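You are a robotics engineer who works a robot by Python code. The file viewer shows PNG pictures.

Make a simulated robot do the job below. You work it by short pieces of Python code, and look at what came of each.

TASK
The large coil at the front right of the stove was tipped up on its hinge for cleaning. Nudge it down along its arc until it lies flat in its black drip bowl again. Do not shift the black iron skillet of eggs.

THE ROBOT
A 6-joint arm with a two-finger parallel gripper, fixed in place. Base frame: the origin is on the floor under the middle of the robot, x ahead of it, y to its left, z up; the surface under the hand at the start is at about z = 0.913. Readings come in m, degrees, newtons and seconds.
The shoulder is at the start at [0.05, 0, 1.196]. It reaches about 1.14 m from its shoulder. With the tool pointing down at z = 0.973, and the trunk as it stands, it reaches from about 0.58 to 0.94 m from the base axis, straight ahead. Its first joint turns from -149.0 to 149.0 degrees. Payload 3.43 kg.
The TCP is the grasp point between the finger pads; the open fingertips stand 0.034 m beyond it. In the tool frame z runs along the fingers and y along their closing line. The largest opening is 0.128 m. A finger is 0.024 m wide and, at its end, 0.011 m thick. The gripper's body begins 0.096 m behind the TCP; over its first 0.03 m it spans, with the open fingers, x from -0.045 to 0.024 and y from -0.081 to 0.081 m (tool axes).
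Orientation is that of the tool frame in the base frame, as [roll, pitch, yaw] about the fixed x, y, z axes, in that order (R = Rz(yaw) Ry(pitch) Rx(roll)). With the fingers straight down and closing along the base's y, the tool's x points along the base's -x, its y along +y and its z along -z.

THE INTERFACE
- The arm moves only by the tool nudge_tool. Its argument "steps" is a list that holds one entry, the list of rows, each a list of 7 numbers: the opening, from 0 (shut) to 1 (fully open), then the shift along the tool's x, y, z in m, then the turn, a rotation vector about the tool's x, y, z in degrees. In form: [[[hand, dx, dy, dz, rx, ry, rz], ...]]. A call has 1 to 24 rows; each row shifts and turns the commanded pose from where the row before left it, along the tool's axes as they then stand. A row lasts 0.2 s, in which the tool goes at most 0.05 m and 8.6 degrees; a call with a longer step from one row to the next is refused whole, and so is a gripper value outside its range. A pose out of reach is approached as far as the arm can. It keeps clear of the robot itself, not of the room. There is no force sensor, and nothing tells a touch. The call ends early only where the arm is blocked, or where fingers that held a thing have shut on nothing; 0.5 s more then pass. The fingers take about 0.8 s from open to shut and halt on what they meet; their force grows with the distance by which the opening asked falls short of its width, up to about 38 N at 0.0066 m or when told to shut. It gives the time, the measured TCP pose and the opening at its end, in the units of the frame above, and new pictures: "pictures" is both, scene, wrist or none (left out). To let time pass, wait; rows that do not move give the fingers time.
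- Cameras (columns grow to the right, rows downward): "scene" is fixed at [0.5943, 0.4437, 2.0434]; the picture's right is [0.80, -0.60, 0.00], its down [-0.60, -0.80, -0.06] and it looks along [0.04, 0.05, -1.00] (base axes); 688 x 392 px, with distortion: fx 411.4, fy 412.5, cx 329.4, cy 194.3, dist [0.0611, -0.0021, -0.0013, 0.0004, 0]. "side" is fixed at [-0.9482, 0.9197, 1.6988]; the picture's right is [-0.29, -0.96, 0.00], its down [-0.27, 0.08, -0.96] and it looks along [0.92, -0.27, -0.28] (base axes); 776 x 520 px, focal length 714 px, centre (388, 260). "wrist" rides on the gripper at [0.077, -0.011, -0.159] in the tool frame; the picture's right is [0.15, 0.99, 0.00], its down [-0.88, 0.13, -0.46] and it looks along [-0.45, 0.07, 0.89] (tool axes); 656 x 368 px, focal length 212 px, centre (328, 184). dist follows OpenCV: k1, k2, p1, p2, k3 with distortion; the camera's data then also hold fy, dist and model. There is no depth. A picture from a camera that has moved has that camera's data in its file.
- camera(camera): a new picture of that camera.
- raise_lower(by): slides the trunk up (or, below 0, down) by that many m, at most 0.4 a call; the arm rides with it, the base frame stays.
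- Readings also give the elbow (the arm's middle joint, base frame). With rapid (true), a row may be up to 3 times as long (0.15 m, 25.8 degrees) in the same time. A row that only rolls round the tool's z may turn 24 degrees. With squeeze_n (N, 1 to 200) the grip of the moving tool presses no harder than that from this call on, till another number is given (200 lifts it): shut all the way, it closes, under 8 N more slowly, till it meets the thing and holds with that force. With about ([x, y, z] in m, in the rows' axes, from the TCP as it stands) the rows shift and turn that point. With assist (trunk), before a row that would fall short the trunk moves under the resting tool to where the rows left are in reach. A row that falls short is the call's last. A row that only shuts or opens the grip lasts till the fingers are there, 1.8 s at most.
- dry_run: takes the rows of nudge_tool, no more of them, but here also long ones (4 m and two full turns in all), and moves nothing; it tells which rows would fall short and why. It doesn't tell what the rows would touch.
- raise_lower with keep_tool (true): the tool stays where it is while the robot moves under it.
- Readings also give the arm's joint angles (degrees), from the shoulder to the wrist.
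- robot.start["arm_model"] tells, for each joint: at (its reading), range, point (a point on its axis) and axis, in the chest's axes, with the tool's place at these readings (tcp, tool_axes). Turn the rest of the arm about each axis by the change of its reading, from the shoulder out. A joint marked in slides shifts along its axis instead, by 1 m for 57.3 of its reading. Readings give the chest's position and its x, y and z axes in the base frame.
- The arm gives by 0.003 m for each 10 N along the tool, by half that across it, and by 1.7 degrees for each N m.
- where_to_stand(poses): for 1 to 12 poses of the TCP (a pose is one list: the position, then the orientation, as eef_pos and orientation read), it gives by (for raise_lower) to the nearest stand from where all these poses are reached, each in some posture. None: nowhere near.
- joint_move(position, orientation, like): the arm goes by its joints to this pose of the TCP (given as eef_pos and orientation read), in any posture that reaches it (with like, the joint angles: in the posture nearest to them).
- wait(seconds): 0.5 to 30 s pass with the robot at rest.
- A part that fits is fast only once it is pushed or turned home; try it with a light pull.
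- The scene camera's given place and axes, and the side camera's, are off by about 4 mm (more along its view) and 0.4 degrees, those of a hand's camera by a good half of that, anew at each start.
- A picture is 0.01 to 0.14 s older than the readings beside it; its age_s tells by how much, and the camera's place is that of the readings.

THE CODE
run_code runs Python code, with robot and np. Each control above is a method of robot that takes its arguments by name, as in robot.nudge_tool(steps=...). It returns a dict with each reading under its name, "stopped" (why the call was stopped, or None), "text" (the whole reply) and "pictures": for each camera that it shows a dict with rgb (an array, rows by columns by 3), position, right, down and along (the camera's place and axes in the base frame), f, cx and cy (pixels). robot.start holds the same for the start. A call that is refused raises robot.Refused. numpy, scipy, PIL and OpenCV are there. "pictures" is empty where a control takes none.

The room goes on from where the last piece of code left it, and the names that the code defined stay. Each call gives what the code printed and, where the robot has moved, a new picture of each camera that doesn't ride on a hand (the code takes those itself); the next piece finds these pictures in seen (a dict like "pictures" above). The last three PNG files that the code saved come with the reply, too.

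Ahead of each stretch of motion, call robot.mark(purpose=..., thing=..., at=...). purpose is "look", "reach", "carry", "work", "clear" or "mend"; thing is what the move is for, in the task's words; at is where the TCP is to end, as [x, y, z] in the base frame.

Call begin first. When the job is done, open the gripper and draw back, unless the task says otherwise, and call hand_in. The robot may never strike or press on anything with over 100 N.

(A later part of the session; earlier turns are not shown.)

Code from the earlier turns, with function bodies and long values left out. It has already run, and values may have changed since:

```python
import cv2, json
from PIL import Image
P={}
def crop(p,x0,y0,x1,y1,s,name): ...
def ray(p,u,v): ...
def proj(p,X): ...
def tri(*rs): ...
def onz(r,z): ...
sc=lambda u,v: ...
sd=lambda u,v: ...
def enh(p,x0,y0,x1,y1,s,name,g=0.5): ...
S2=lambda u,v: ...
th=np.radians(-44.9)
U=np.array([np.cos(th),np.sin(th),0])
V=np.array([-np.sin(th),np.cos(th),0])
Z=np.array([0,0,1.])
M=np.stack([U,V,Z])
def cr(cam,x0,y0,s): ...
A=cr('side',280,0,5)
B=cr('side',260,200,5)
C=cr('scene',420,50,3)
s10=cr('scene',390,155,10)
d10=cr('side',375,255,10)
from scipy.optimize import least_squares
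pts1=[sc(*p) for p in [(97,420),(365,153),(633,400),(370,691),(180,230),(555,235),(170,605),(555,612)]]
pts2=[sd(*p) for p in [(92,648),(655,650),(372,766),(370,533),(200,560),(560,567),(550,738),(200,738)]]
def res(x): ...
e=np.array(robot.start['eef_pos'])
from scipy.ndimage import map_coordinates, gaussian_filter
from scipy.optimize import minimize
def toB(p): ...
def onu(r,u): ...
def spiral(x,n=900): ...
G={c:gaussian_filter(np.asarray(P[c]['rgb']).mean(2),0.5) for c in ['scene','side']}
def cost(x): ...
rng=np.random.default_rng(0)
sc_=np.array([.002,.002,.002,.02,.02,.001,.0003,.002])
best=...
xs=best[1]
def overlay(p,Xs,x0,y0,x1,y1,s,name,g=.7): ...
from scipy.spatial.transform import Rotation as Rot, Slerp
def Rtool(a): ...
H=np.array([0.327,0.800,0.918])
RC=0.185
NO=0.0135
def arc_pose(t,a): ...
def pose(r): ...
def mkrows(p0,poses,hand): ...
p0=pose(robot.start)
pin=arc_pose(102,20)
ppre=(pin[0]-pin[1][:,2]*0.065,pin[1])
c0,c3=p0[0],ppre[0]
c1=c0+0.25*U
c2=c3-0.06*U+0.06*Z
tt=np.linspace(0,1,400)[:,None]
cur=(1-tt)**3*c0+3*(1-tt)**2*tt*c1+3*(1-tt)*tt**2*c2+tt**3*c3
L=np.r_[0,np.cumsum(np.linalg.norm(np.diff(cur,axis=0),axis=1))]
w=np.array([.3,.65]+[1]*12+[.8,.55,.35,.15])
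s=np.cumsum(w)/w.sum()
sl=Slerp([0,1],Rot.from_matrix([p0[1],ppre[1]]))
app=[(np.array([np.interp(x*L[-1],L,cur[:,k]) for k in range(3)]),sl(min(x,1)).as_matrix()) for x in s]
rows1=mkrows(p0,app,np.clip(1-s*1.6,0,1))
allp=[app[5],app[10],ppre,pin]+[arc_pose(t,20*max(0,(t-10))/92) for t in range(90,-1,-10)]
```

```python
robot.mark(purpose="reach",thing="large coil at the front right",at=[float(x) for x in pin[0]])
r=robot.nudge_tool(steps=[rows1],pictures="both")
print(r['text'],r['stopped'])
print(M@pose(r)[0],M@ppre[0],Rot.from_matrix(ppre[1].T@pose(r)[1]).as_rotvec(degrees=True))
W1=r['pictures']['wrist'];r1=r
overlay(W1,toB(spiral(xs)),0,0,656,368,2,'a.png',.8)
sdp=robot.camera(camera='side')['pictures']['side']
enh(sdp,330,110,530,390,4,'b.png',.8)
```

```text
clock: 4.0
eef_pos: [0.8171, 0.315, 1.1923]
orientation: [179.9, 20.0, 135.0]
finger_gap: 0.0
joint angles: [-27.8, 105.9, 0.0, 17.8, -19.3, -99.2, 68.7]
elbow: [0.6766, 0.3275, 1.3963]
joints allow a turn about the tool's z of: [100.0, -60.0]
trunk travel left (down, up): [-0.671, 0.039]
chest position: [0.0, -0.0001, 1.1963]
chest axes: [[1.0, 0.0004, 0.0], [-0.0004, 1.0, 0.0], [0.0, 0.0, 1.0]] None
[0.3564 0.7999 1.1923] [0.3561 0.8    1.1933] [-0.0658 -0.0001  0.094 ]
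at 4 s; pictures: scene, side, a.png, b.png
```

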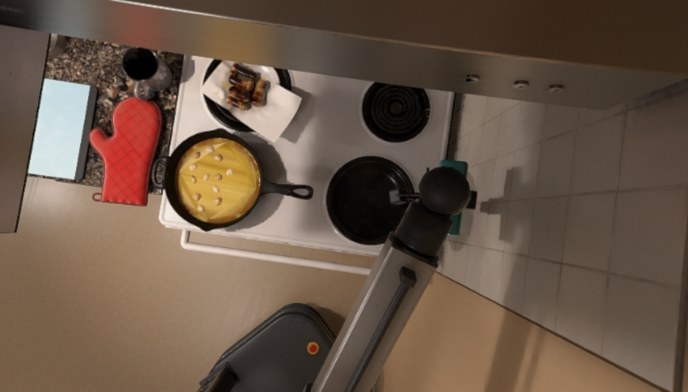

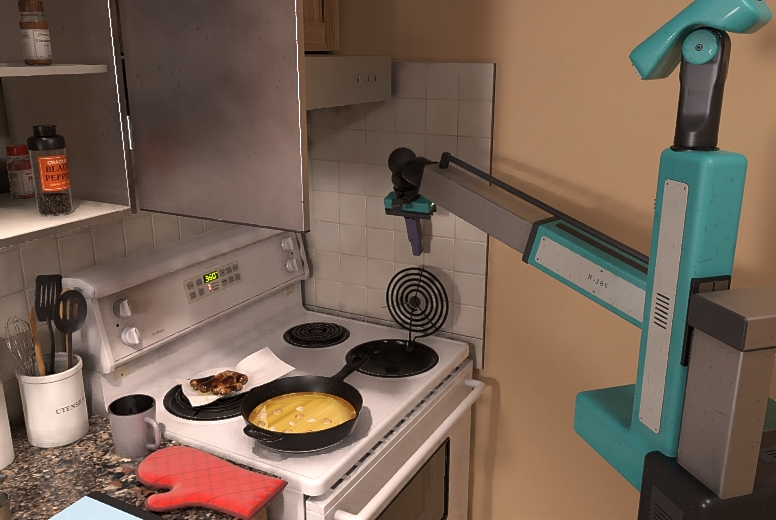

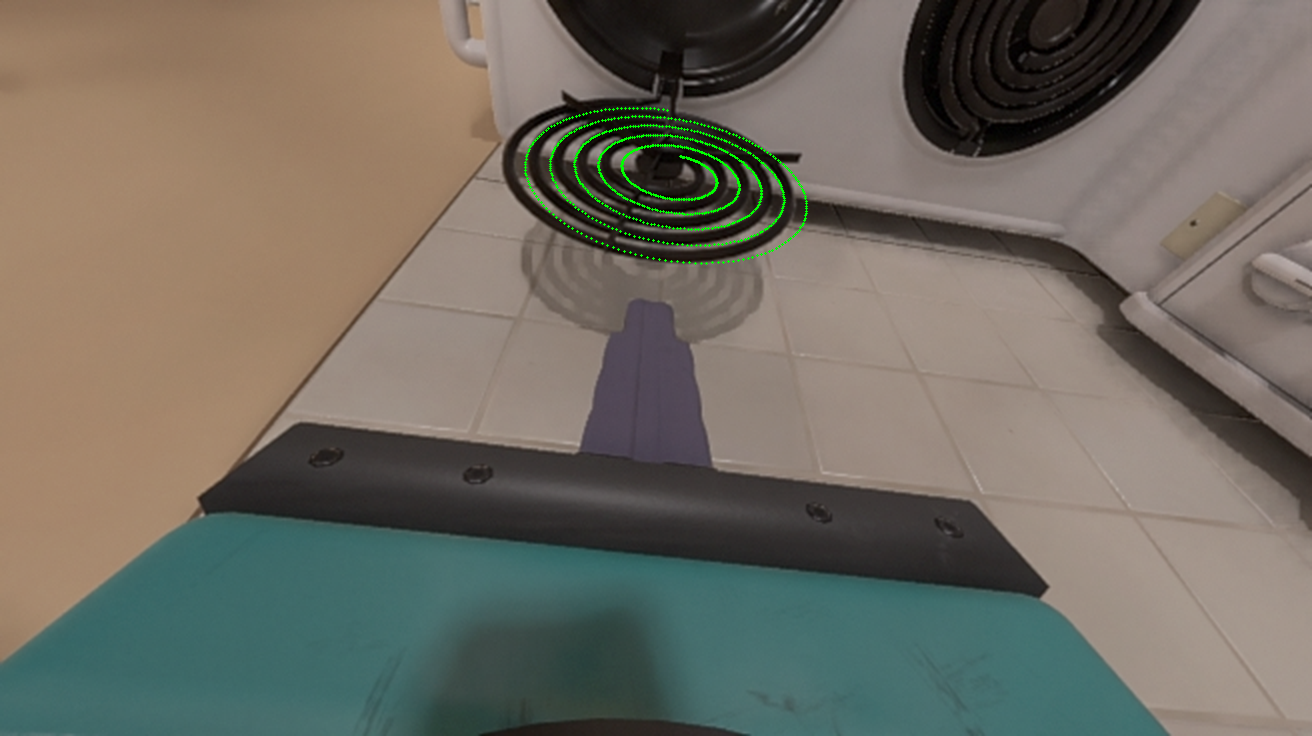

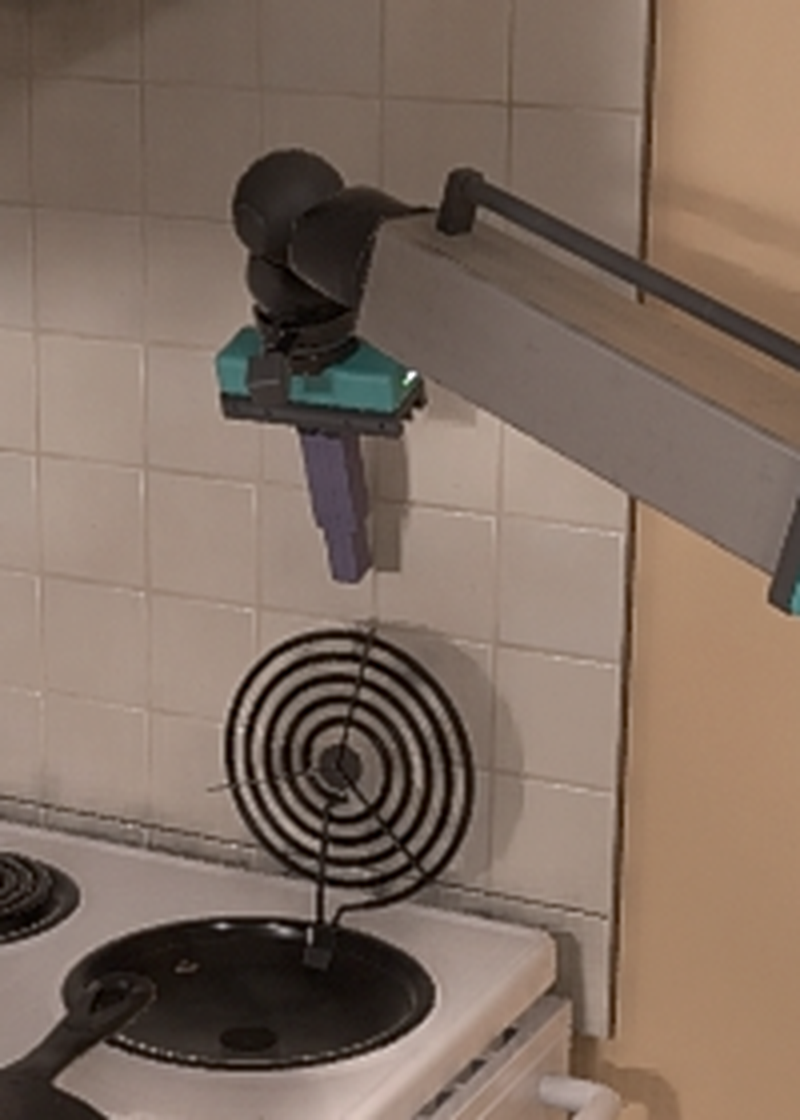

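```python
p,R=pose(r1)
print('tip proj',proj(W1,[p+R@[.012,y,.034] for y in(-.011,0,.011)])*2+.5)
print('tip side',(proj(sdp,[p+R@[0,0,.034]])+.5-[330,110])*4)
print('body scene',proj(seen['scene'],[p+R@[-.045,0,-.096],p+R@[-.045,0,-.126],p+R@[0,0,-.246]]))
Gw=gaussian_filter(np.asarray(W1['rgb']).mean(2),0.6)
def costw(d):
    x=xs.copy();x[:4]+=d
    q=proj(W1,toB(spiral(x)))
    return map_coordinates(Gw,[q[:,1],q[:,0]],order=1).mean()
out=[]
for i in range(20):
    s4=np.array([.002,.002,.002,.01]);x0=np.array([0,-.009,0,0])+rng.normal(size=4)*s4
    rr=minimize(lambda y:costw(x0+y*s4),np.zeros(4),method='Nelder-Mead',options=dict(initial_simplex=np.vstack([np.zeros(4),np.eye(4)])))
    out.append((rr.fun,x0+rr.x*s4))
out.sort(key=lambda t:t[0]);print(out[:4])
xw=xs.copy();xw[:4]+=out[0][1]
overlay(W1,toB(spiral(xw)),240,10,420,170,6,'a.png',.6)
enh(W1,300,10,370,70,14,'b.png',.5)
enh(seen['scene'],380,140,520,260,7,'c.png',.6)
w1=lambda u,v:ray(W1,(u+.5)/2-.5,(v+.5)/2-.5)
for q in [(513,318),(475,428),(790,352),(820,471),(918,370),(540,235)]: print(q,onu(w1(*q),0.425))
```

```text
tip proj [[639.9517 301.645 ]
 [662.9353 304.8837]
 [685.7576 308.0996]]
tip side [[350.3565 576.5263]]
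body scene [[476.5562 203.0124]
 [476.4301 201.5634]
 [443.8187 191.1937]]
[(np.float64(10.793644900765328), array([ 0.0002, -0.0113, -0.0027,  0.0076])), (np.float64(10.793644906489478), array([ 0.0002, -0.0113, -0.0027,  0.0076])), (np.float64(10.793644958726441), array([ 0.0002, -0.0113, -0.0027,  0.0076])), (np.float64(10.793645001597074), array([ 0.0002, -0.0113, -0.0027,  0.0076]))]
(513, 318) [0.425  0.7079 1.1054]
(475, 428) [0.425  0.7125 1.1926]
(790, 352) [0.425  0.897  1.1023]
(820, 471) [0.425  0.8982 1.1943]
(918, 370) [0.425  0.9901 1.1031]
(540, 235) [0.425  0.7011 1.0012]
at 4 s; pictures: a.png, b.png, c.png
```

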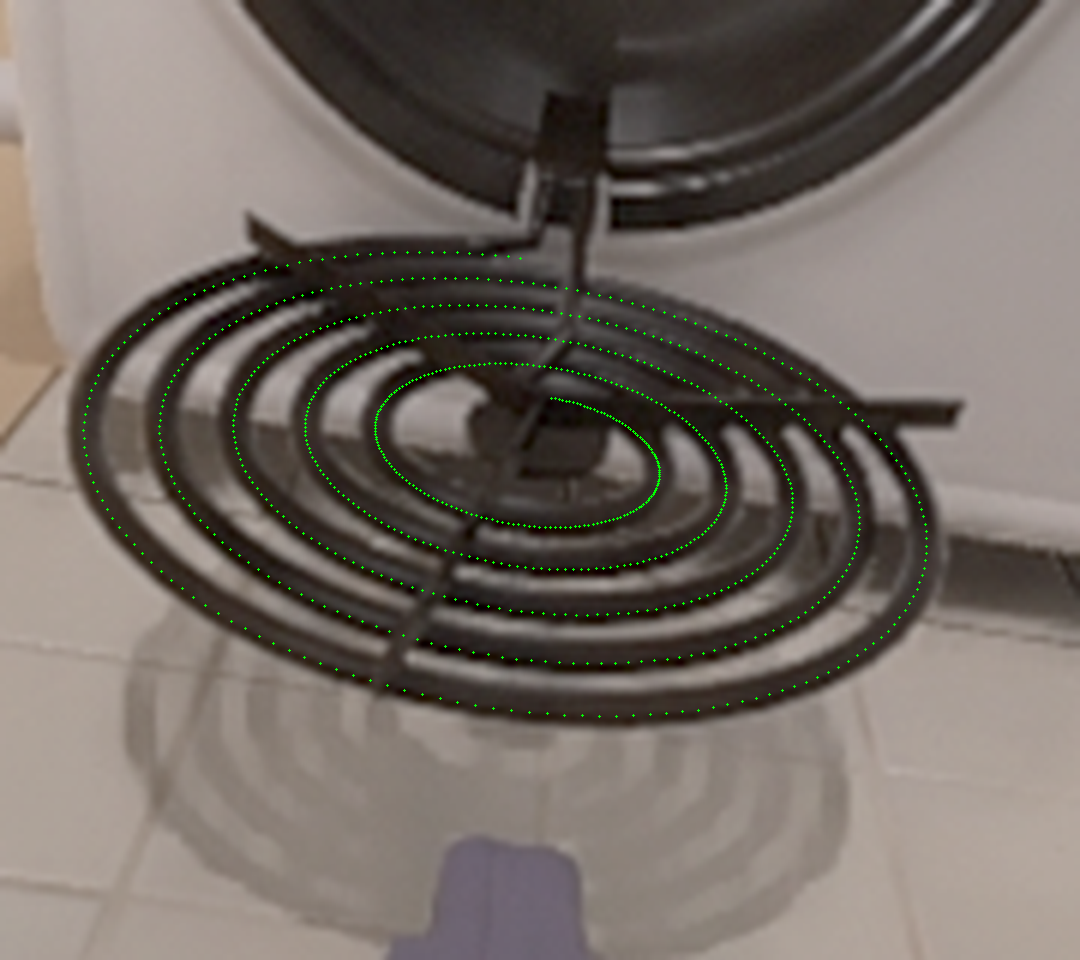

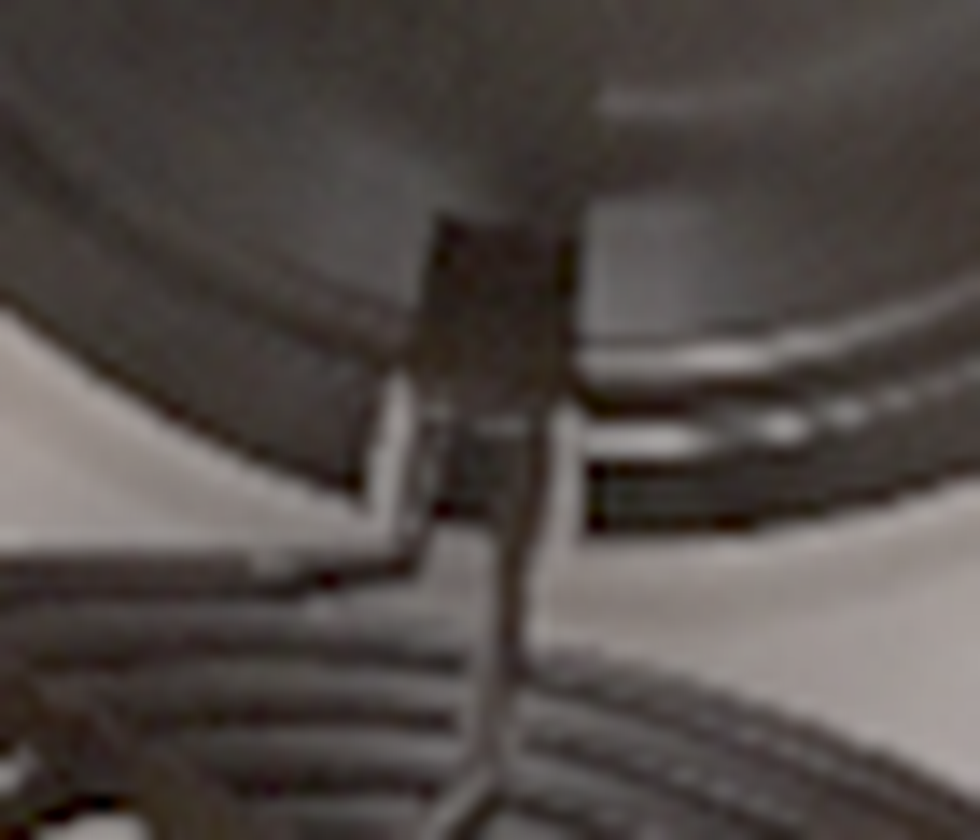

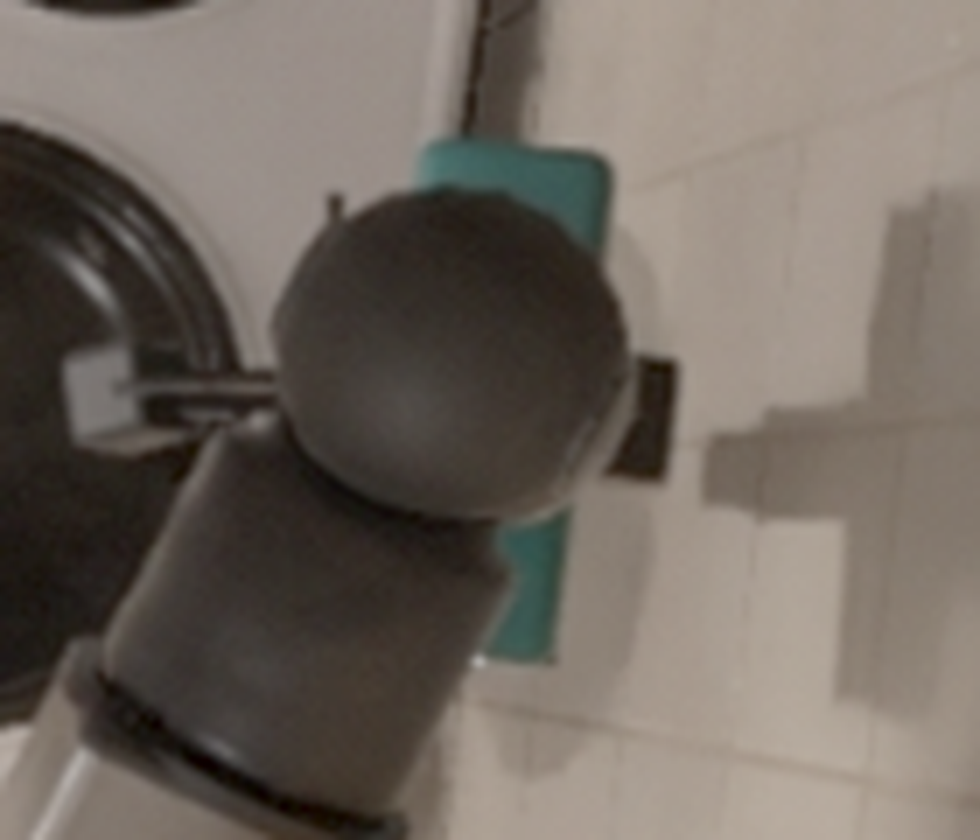

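```python
H=np.array([0.327,0.798,0.917])
tilt=lambda t:20*np.clip((t-10)/92,0,1)
pin=arc_pose(102,20)
ins=[(ppre[0]+(pin[0]-ppre[0])*f,pin[1]) for f in (.2,.52,.82,1)]
r=robot.nudge_tool(steps=[mkrows(ppre,ins,0)],pictures="wrist")
print(r['stopped'],M@pose(r)[0],M@pin[0])
enh(r['pictures']['wrist'],0,0,656,368,2,'a.png',.8)
if r['stopped'] is None and np.linalg.norm(pose(r)[0]-pin[0])<0.004:
    arc=[arc_pose(t,tilt(t)) for t in (99.5,97,94.5,91.5,88,84,80,76,72,68,65)]
    robot.mark(purpose="work",thing="large coil at the front right",at=[float(x) for x in arc_pose(0,0)[0]])
    r=robot.nudge_tool(steps=[mkrows(pin,arc,0)],pictures="wrist")
    cmd=arc[-1]
    print(r['text'],r['stopped'],M@pose(r)[0],M@cmd[0])
    W2p=r['pictures']['wrist']
    enh(W2p,0,0,656,368,2,'b.png',.8)
```

```text
None [0.3768 0.7966 1.1322] [0.3783 0.798  1.1312]
clock: 7.9
eef_pos: [0.7494, 0.3789, 1.1263]
orientation: [-179.8, 12.2, 135.0]
finger_gap: 0.0
joint angles: [-32.0, 102.3, 0.0, 16.1, -12.0, -99.5, 74.8]
elbow: [0.6278, 0.3645, 1.3464]
joints allow a turn about the tool's z of: [90.0, -240.0]
trunk travel left (down, up): [-0.671, 0.039]
chest position: [0.0, -0.0001, 1.1963]
chest axes: [[1.0, 0.0003, 0.0], [-0.0003, 1.0, 0.0], [0.0, 0.0, 1.0]] None [0.2634 0.7974 1.1263] [0.2657 0.798  1.1261]
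at 8 s; pictures: scene, side, a.png, b.png
```

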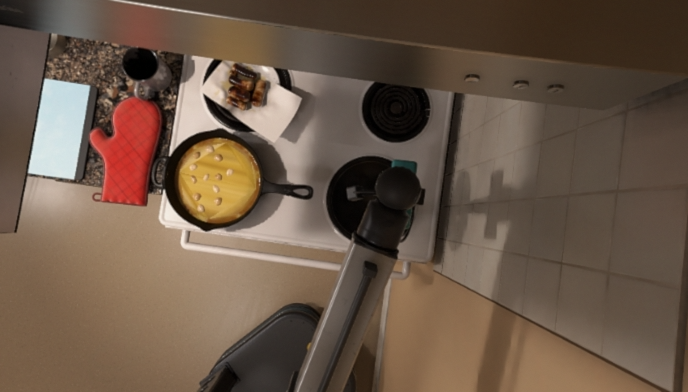

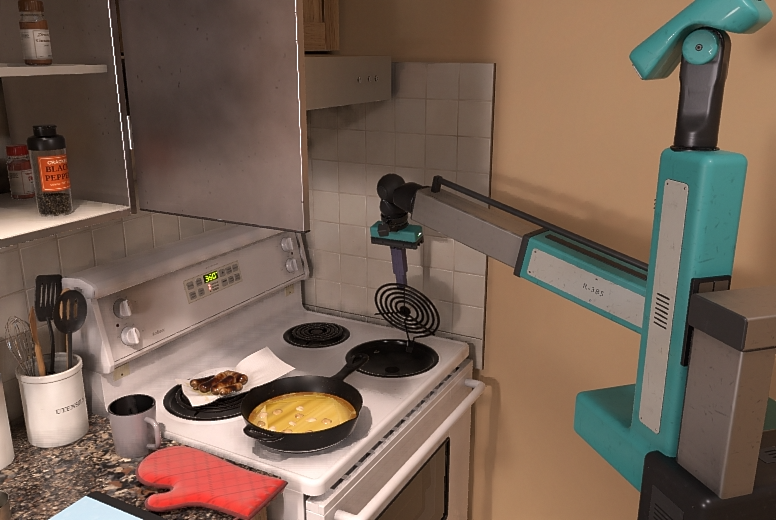

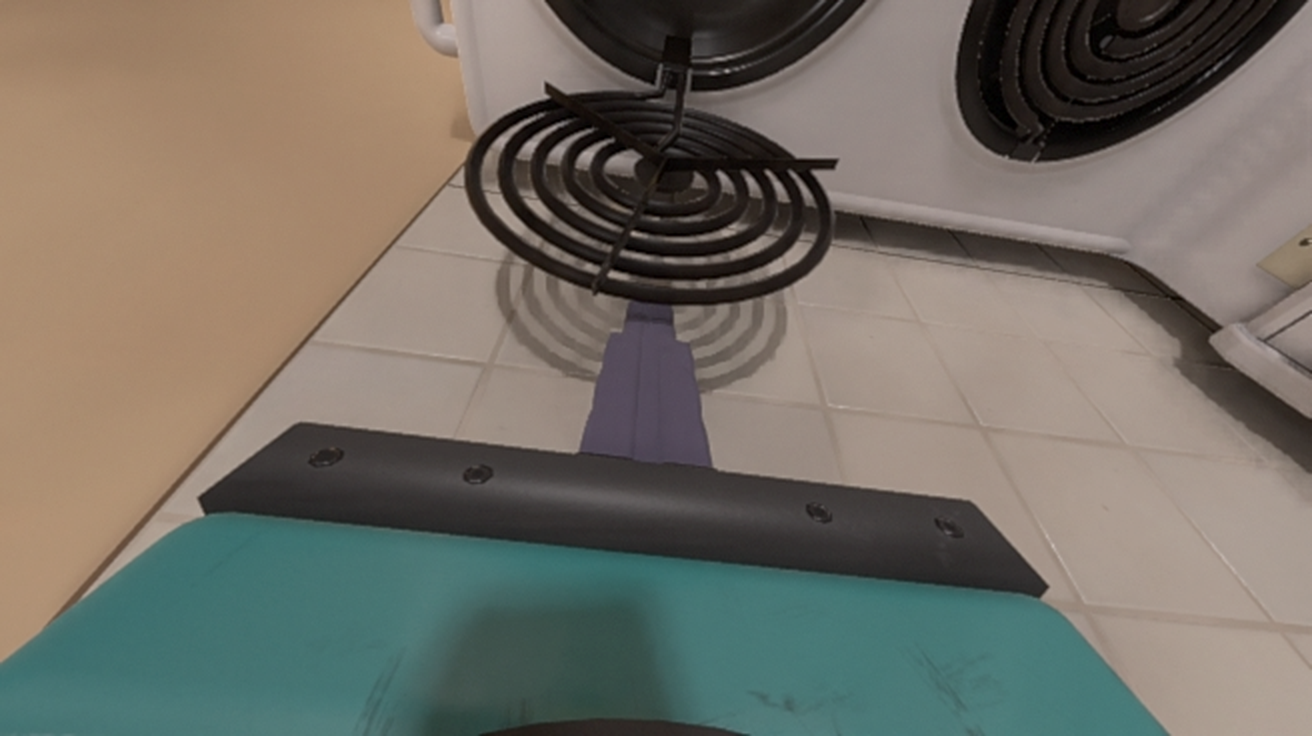

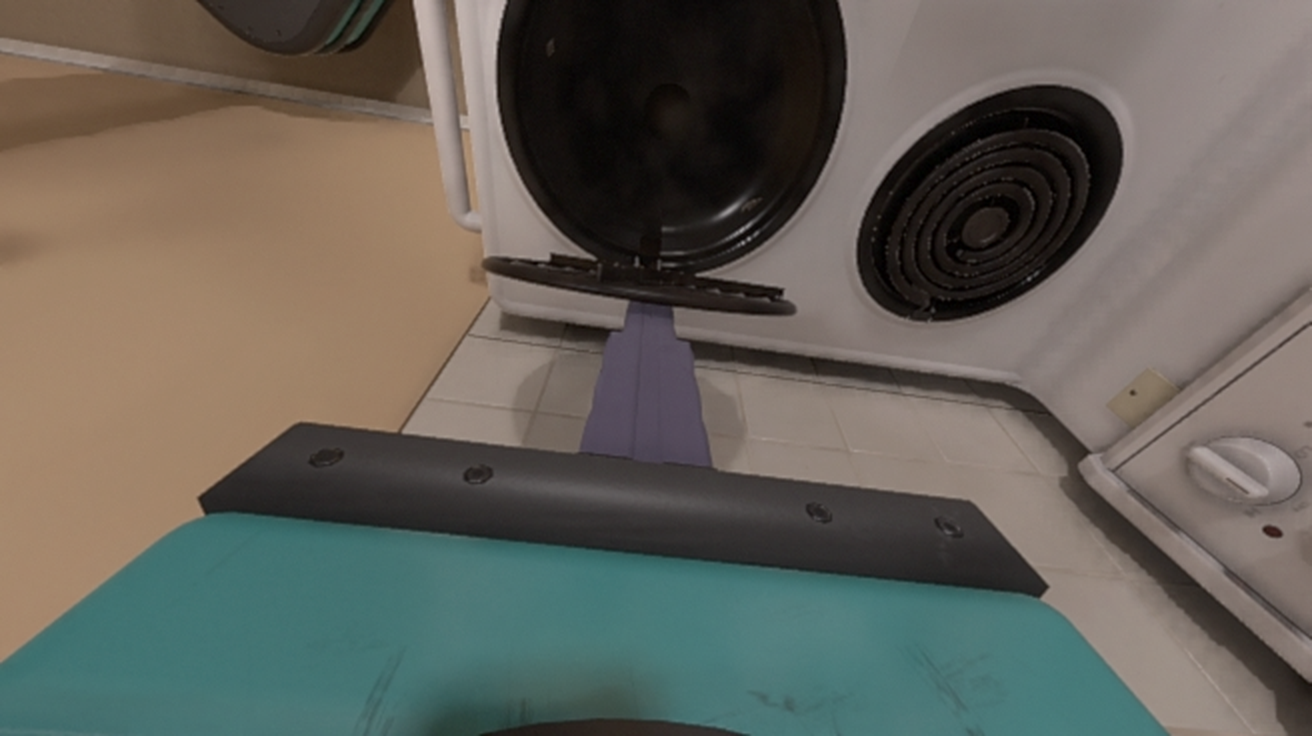

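```python
ts=[62.5,59,55,51,47,43,39,35,31,27,23,19,15.5,12,9,6.5,5]
arc=[arc_pose(t,tilt(t)) for t in ts]
r=robot.nudge_tool(steps=[mkrows(cmd,arc,0)],pictures="wrist")
cmd=arc[-1];r3=r
print(r['text'],r['stopped'],M@pose(r)[0],M@cmd[0])
W3=r['pictures']['wrist']
enh(W3,0,0,656,368,2,'a.png',.6)
sd3=robot.camera(camera='side')['pictures']['side']
enh(sd3,270,290,460,400,6,'b.png',.6)
```

```text
clock: 11.5
eef_pos: [0.6723, 0.4565, 0.9803]
orientation: [179.9, 0.1, 134.8]
finger_gap: 0.0
joint angles: [-36.2, 92.2, 0.0, 14.4, -0.1, -92.1, 81.4]
elbow: [0.5923, 0.3965, 1.2211]
joints allow a turn about the tool's z of: [90.0, -250.0]
trunk travel left (down, up): [-0.671, 0.039]
chest position: [0.0, 0.0, 1.1963]
chest axes: [[1.0, 0.0002, 0.0], [-0.0002, 1.0, -0.0001], [0.0, 0.0001, 1.0]] None [0.154  0.7979 0.9803] [0.1559 0.798  0.9806]
at 12 s; pictures: scene, side, a.png, b.png
```

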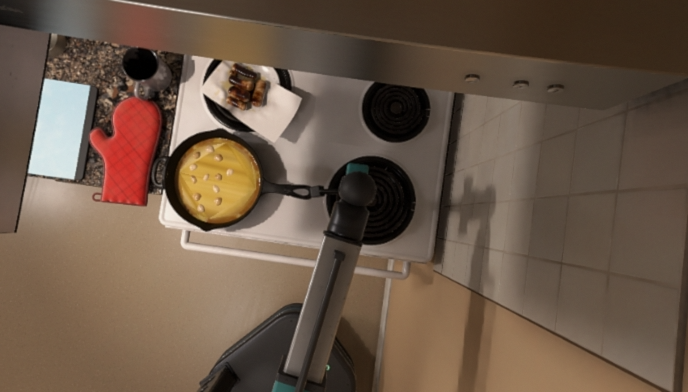

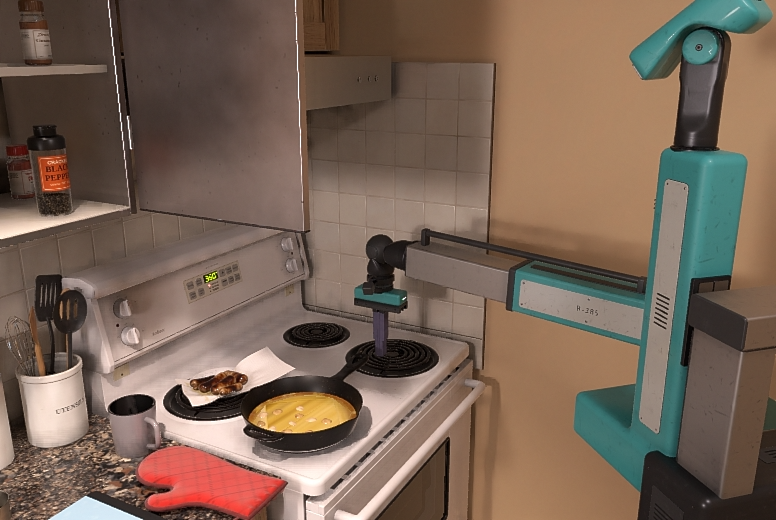

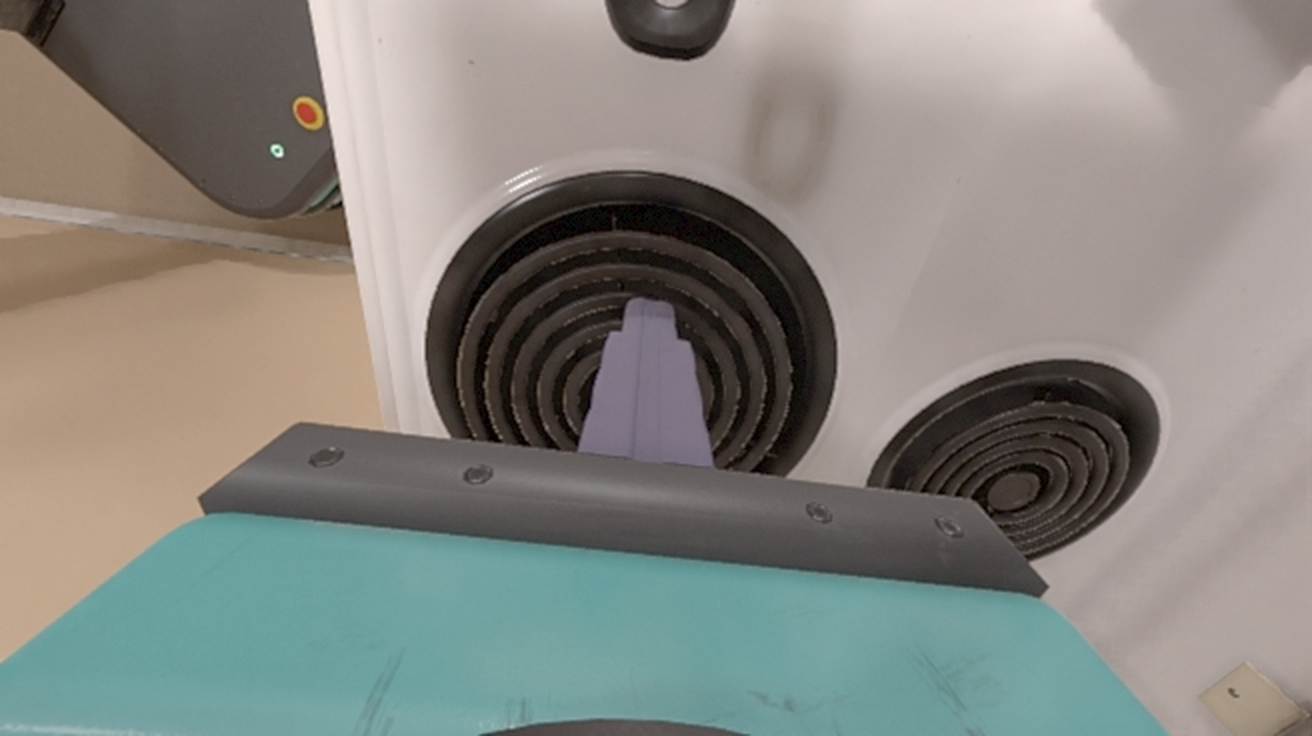

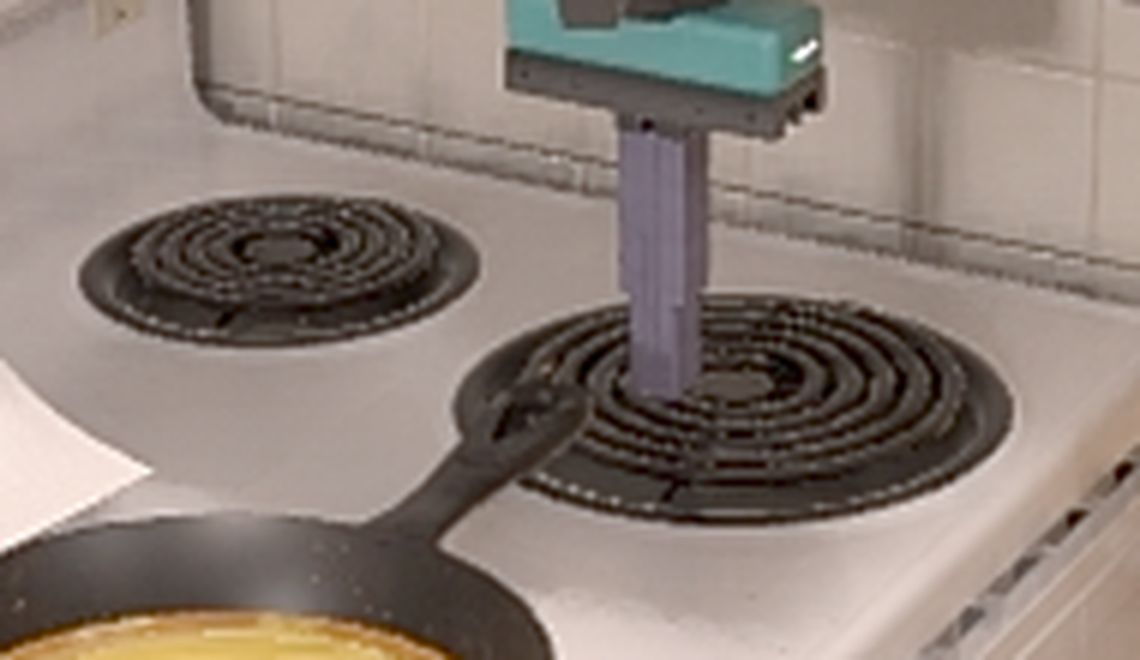

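```python
s3=lambda u,v:ray(sd3,270+(u+.5)/6-.5,290+(v+.5)/6-.5)
w3=lambda u,v:ray(W3,(u+.5)/2-.5,(v+.5)/2-.5)
print('hub large',onu(s3(737,383),0.2134),'hub small',onu(s3(280,248),0.2475))
X,e=tri(s3(680,484),w3(615,218));print('spider tip large',M@X,e)
X,e=tri(s3(232,312),w3(1047,393));print('spider tip small',M@X,e)
def coil_at(t):
    X=spiral(xs);d=np.radians(t-(90+np.degrees(xs[3])))
    hu,hz=0.3285,0.9165
    a,b=X[:,0]-hu,X[:,2]-hz
    return np.stack([hu+a*np.cos(d)+b*np.sin(d),X[:,1],hz-a*np.sin(d)+b*np.cos(d)],1)
print(coil_at(0).mean(0))
overlay(sd3,toB(coil_at(0))+xs[7]*V,340,325,445,385,10,'a.png',.6)
overlay(sd3,toB(coil_at(3))+xs[7]*V,340,325,445,385,10,'b.png',.6)
overlay(W3,toB(coil_at(0))-0.011*V,200,70,430,250,5,'c.png',.5)
```

```text
hub large [0.2134 0.7939 0.9265] hub small [0.2475 1.0572 0.9271]
spider tip large [0.1109 0.7691 0.9258] [np.float64(0.0023960644179541538), np.float64(0.002396064417954384)]
spider tip small [0.17   1.0303 0.9275] [np.float64(0.0016082417470058901), np.float64(0.0016082417470056644)]
[0.2125 0.799  0.9243]
at 12 s; pictures: a.png, b.png, c.png
```

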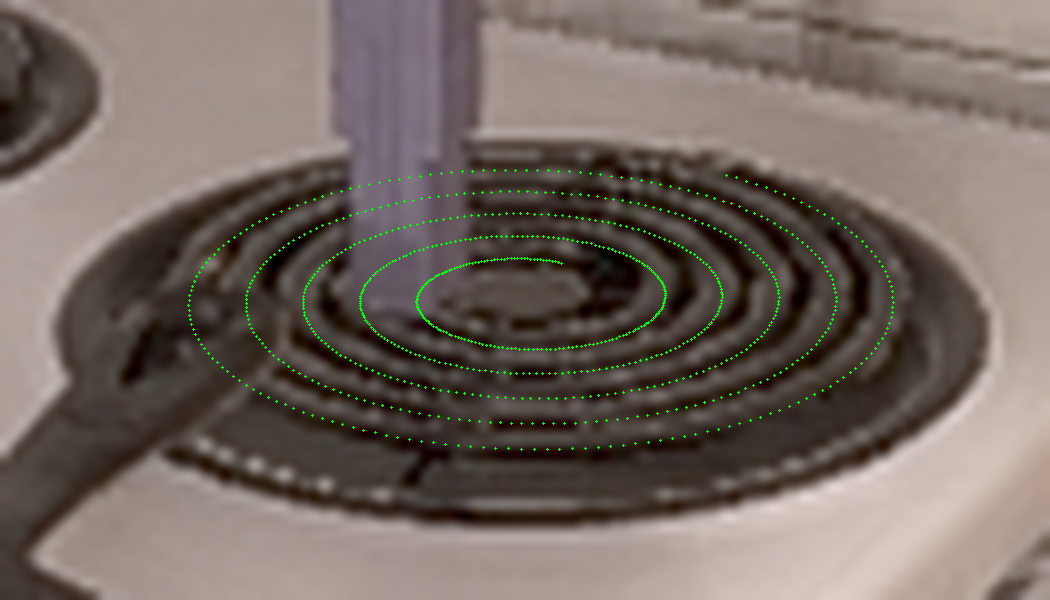

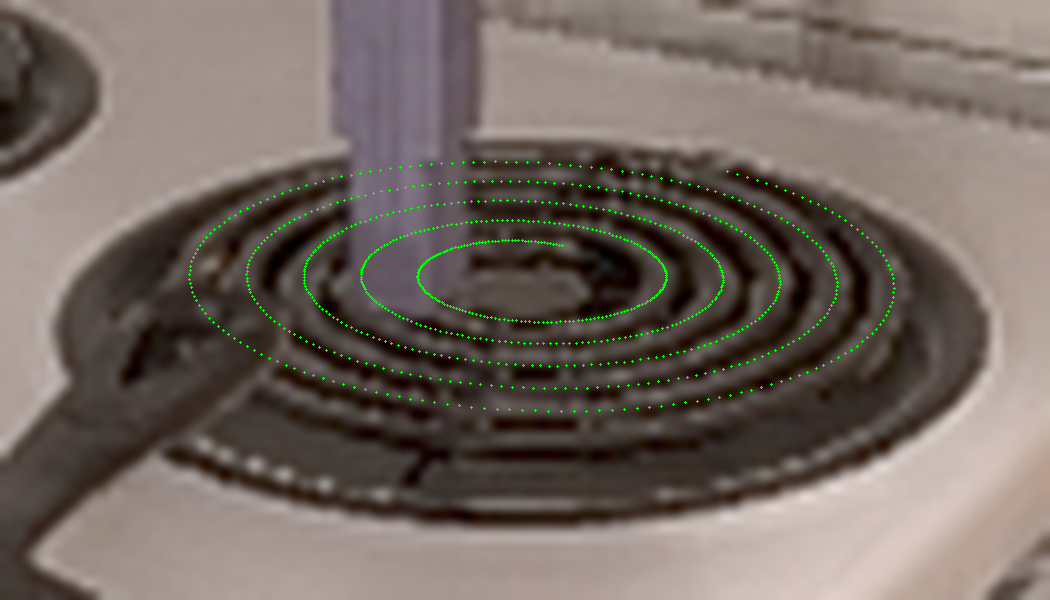

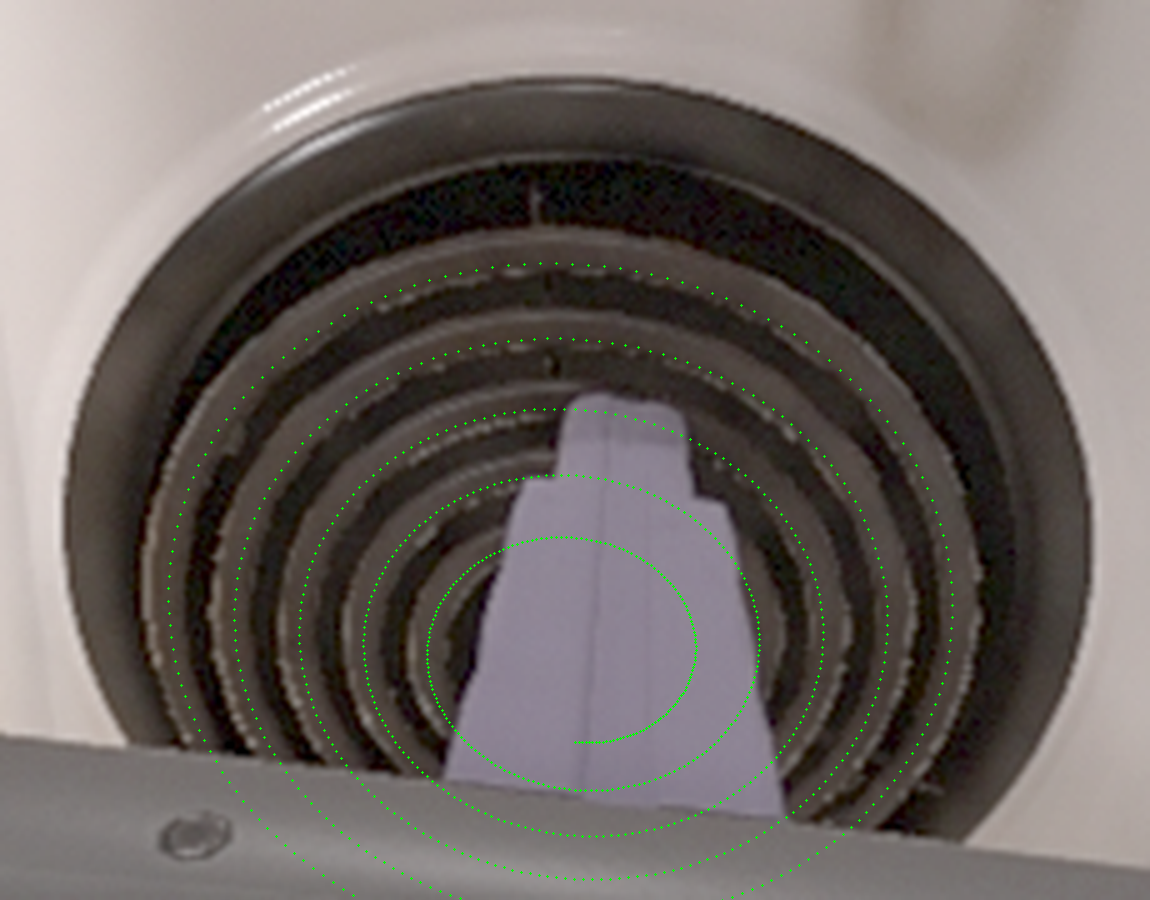

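```python
c0=cmd[0];c2=c0+0.22*Z-0.14*V;c1=c0+0.15*Z
w=np.array([.35,.7,1,1,1,1,1,.7,.35]);s=np.cumsum(w)/w.sum()
back=[((1-t)**2*c0+2*t*(1-t)*c1+t*t*c2,cmd[1]) for t in s]
rows=mkrows(cmd,back,np.clip(s*1.8,0,1))
d=robot.dry_run(steps=[rows])['text'];print(d)
if 'every row' in d:
    robot.mark(purpose="clear",thing="large coil at the front right",at=[float(x) for x in c2])
    r=robot.nudge_tool(steps=[rows],pictures="both")
    print(r['text'],r['stopped'])
    enh(r['pictures']['wrist'],0,0,656,368,2,'a.png',.6)
    sd4=robot.camera(camera='side')['pictures']['side']
    enh(sd4,230,300,460,460,5,'b.png',.6)
    both=np.hstack([np.asarray(q['rgb'])[50:260,140:460] for q in (P['scene'],r['pictures']['scene'])])
    Image.fromarray(((both/255.)**.7*255).astype(np.uint8)).resize((1280,420),Image.LANCZOS).save('c.png')
```

```text
every row is in reach
clock: 13.8
eef_pos: [0.5728, 0.3557, 1.2008]
orientation: [180.0, 0.2, 134.8]
finger_gap: 0.1277
joint angles: [-34.3, 111.6, 0.0, 9.2, -0.2, -111.5, 79.3]
elbow: [0.4957, 0.3026, 1.4105]
joints allow a turn about the tool's z of: [90.0, -30.0]
trunk travel left (down, up): [-0.671, 0.039]
chest position: [-0.0001, 0.0, 1.1962]
chest axes: [[1.0, 0.0002, 0.0001], [-0.0002, 1.0, 0.0], [-0.0001, 0.0, 1.0]] None
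at 14 s; pictures: scene, side, a.png, b.png, c.png
```

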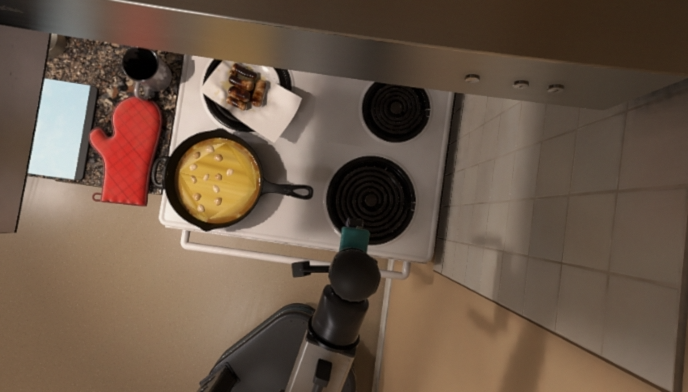

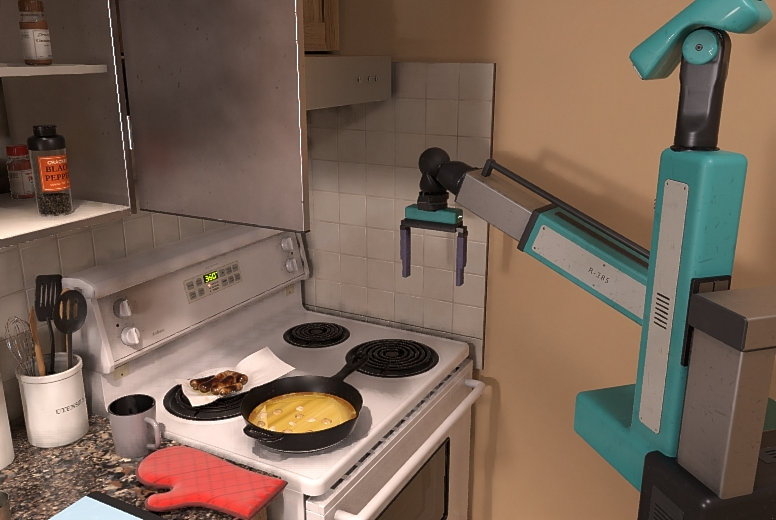

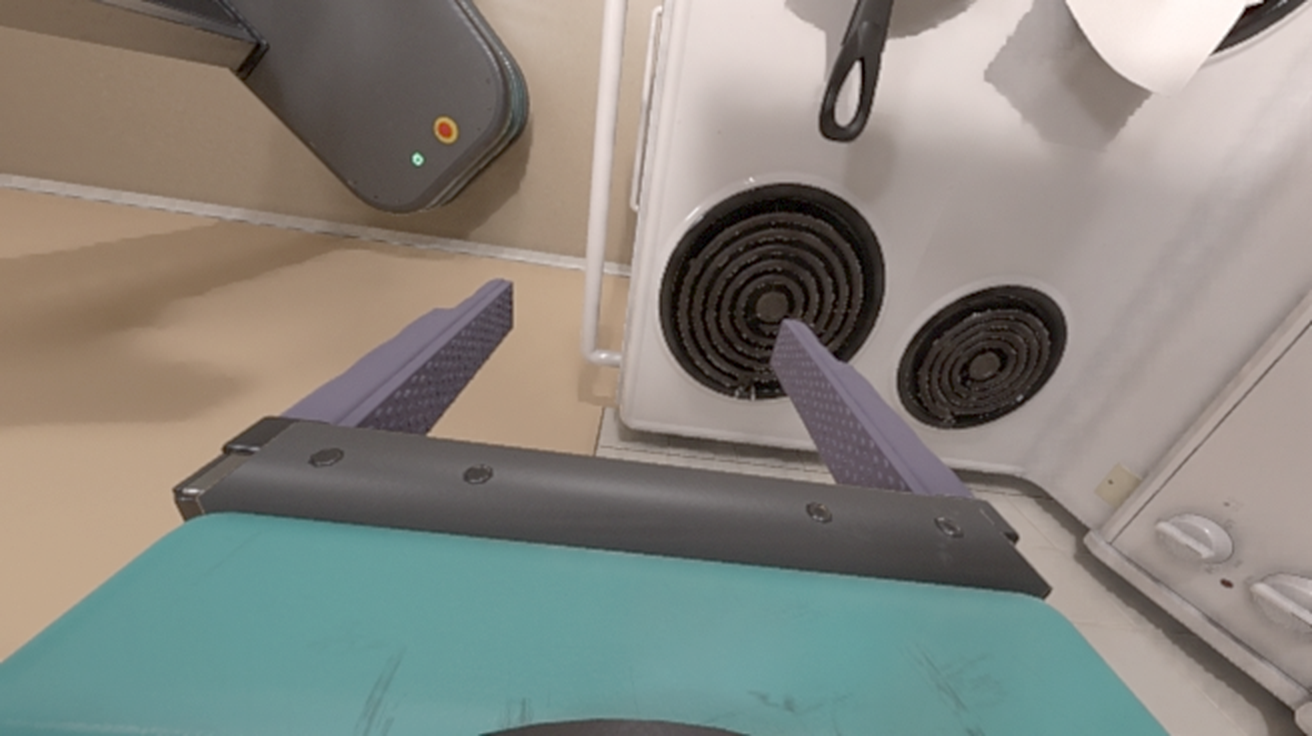

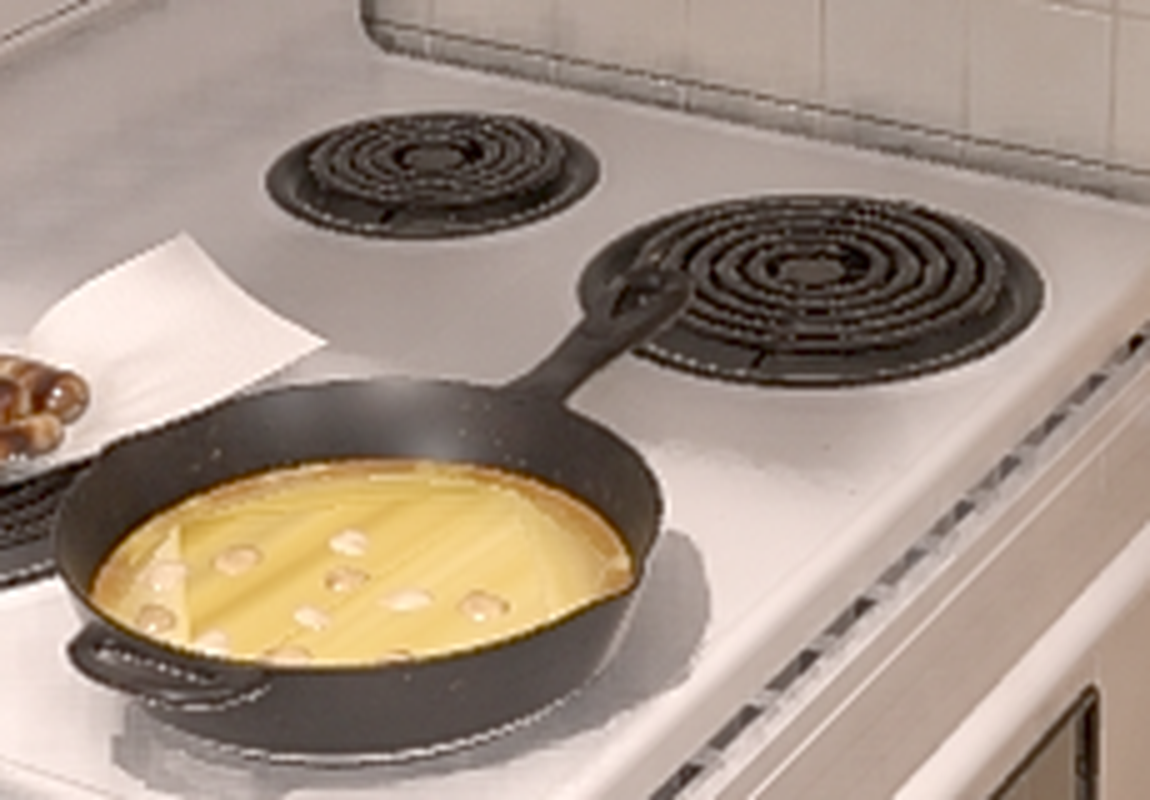

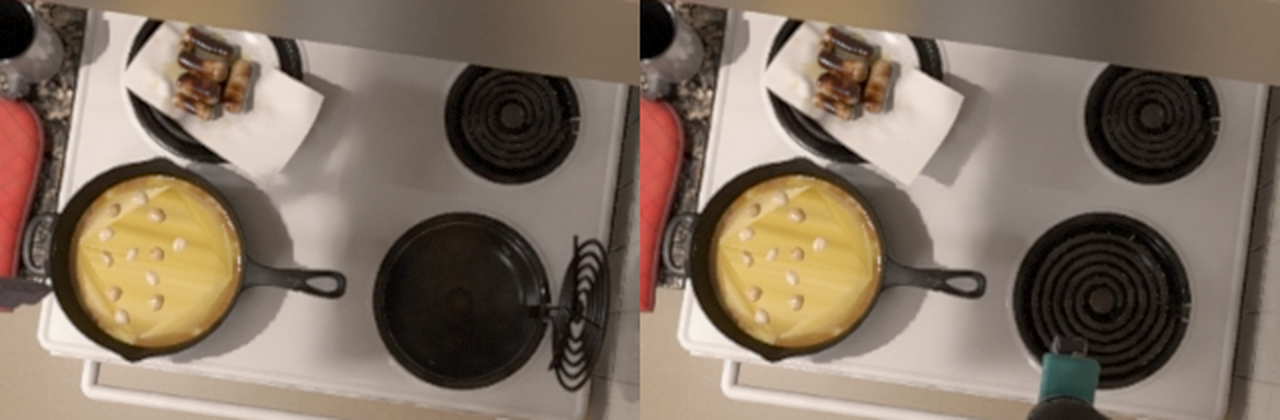

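Request:
hand_in()

```text
Handed in.
```

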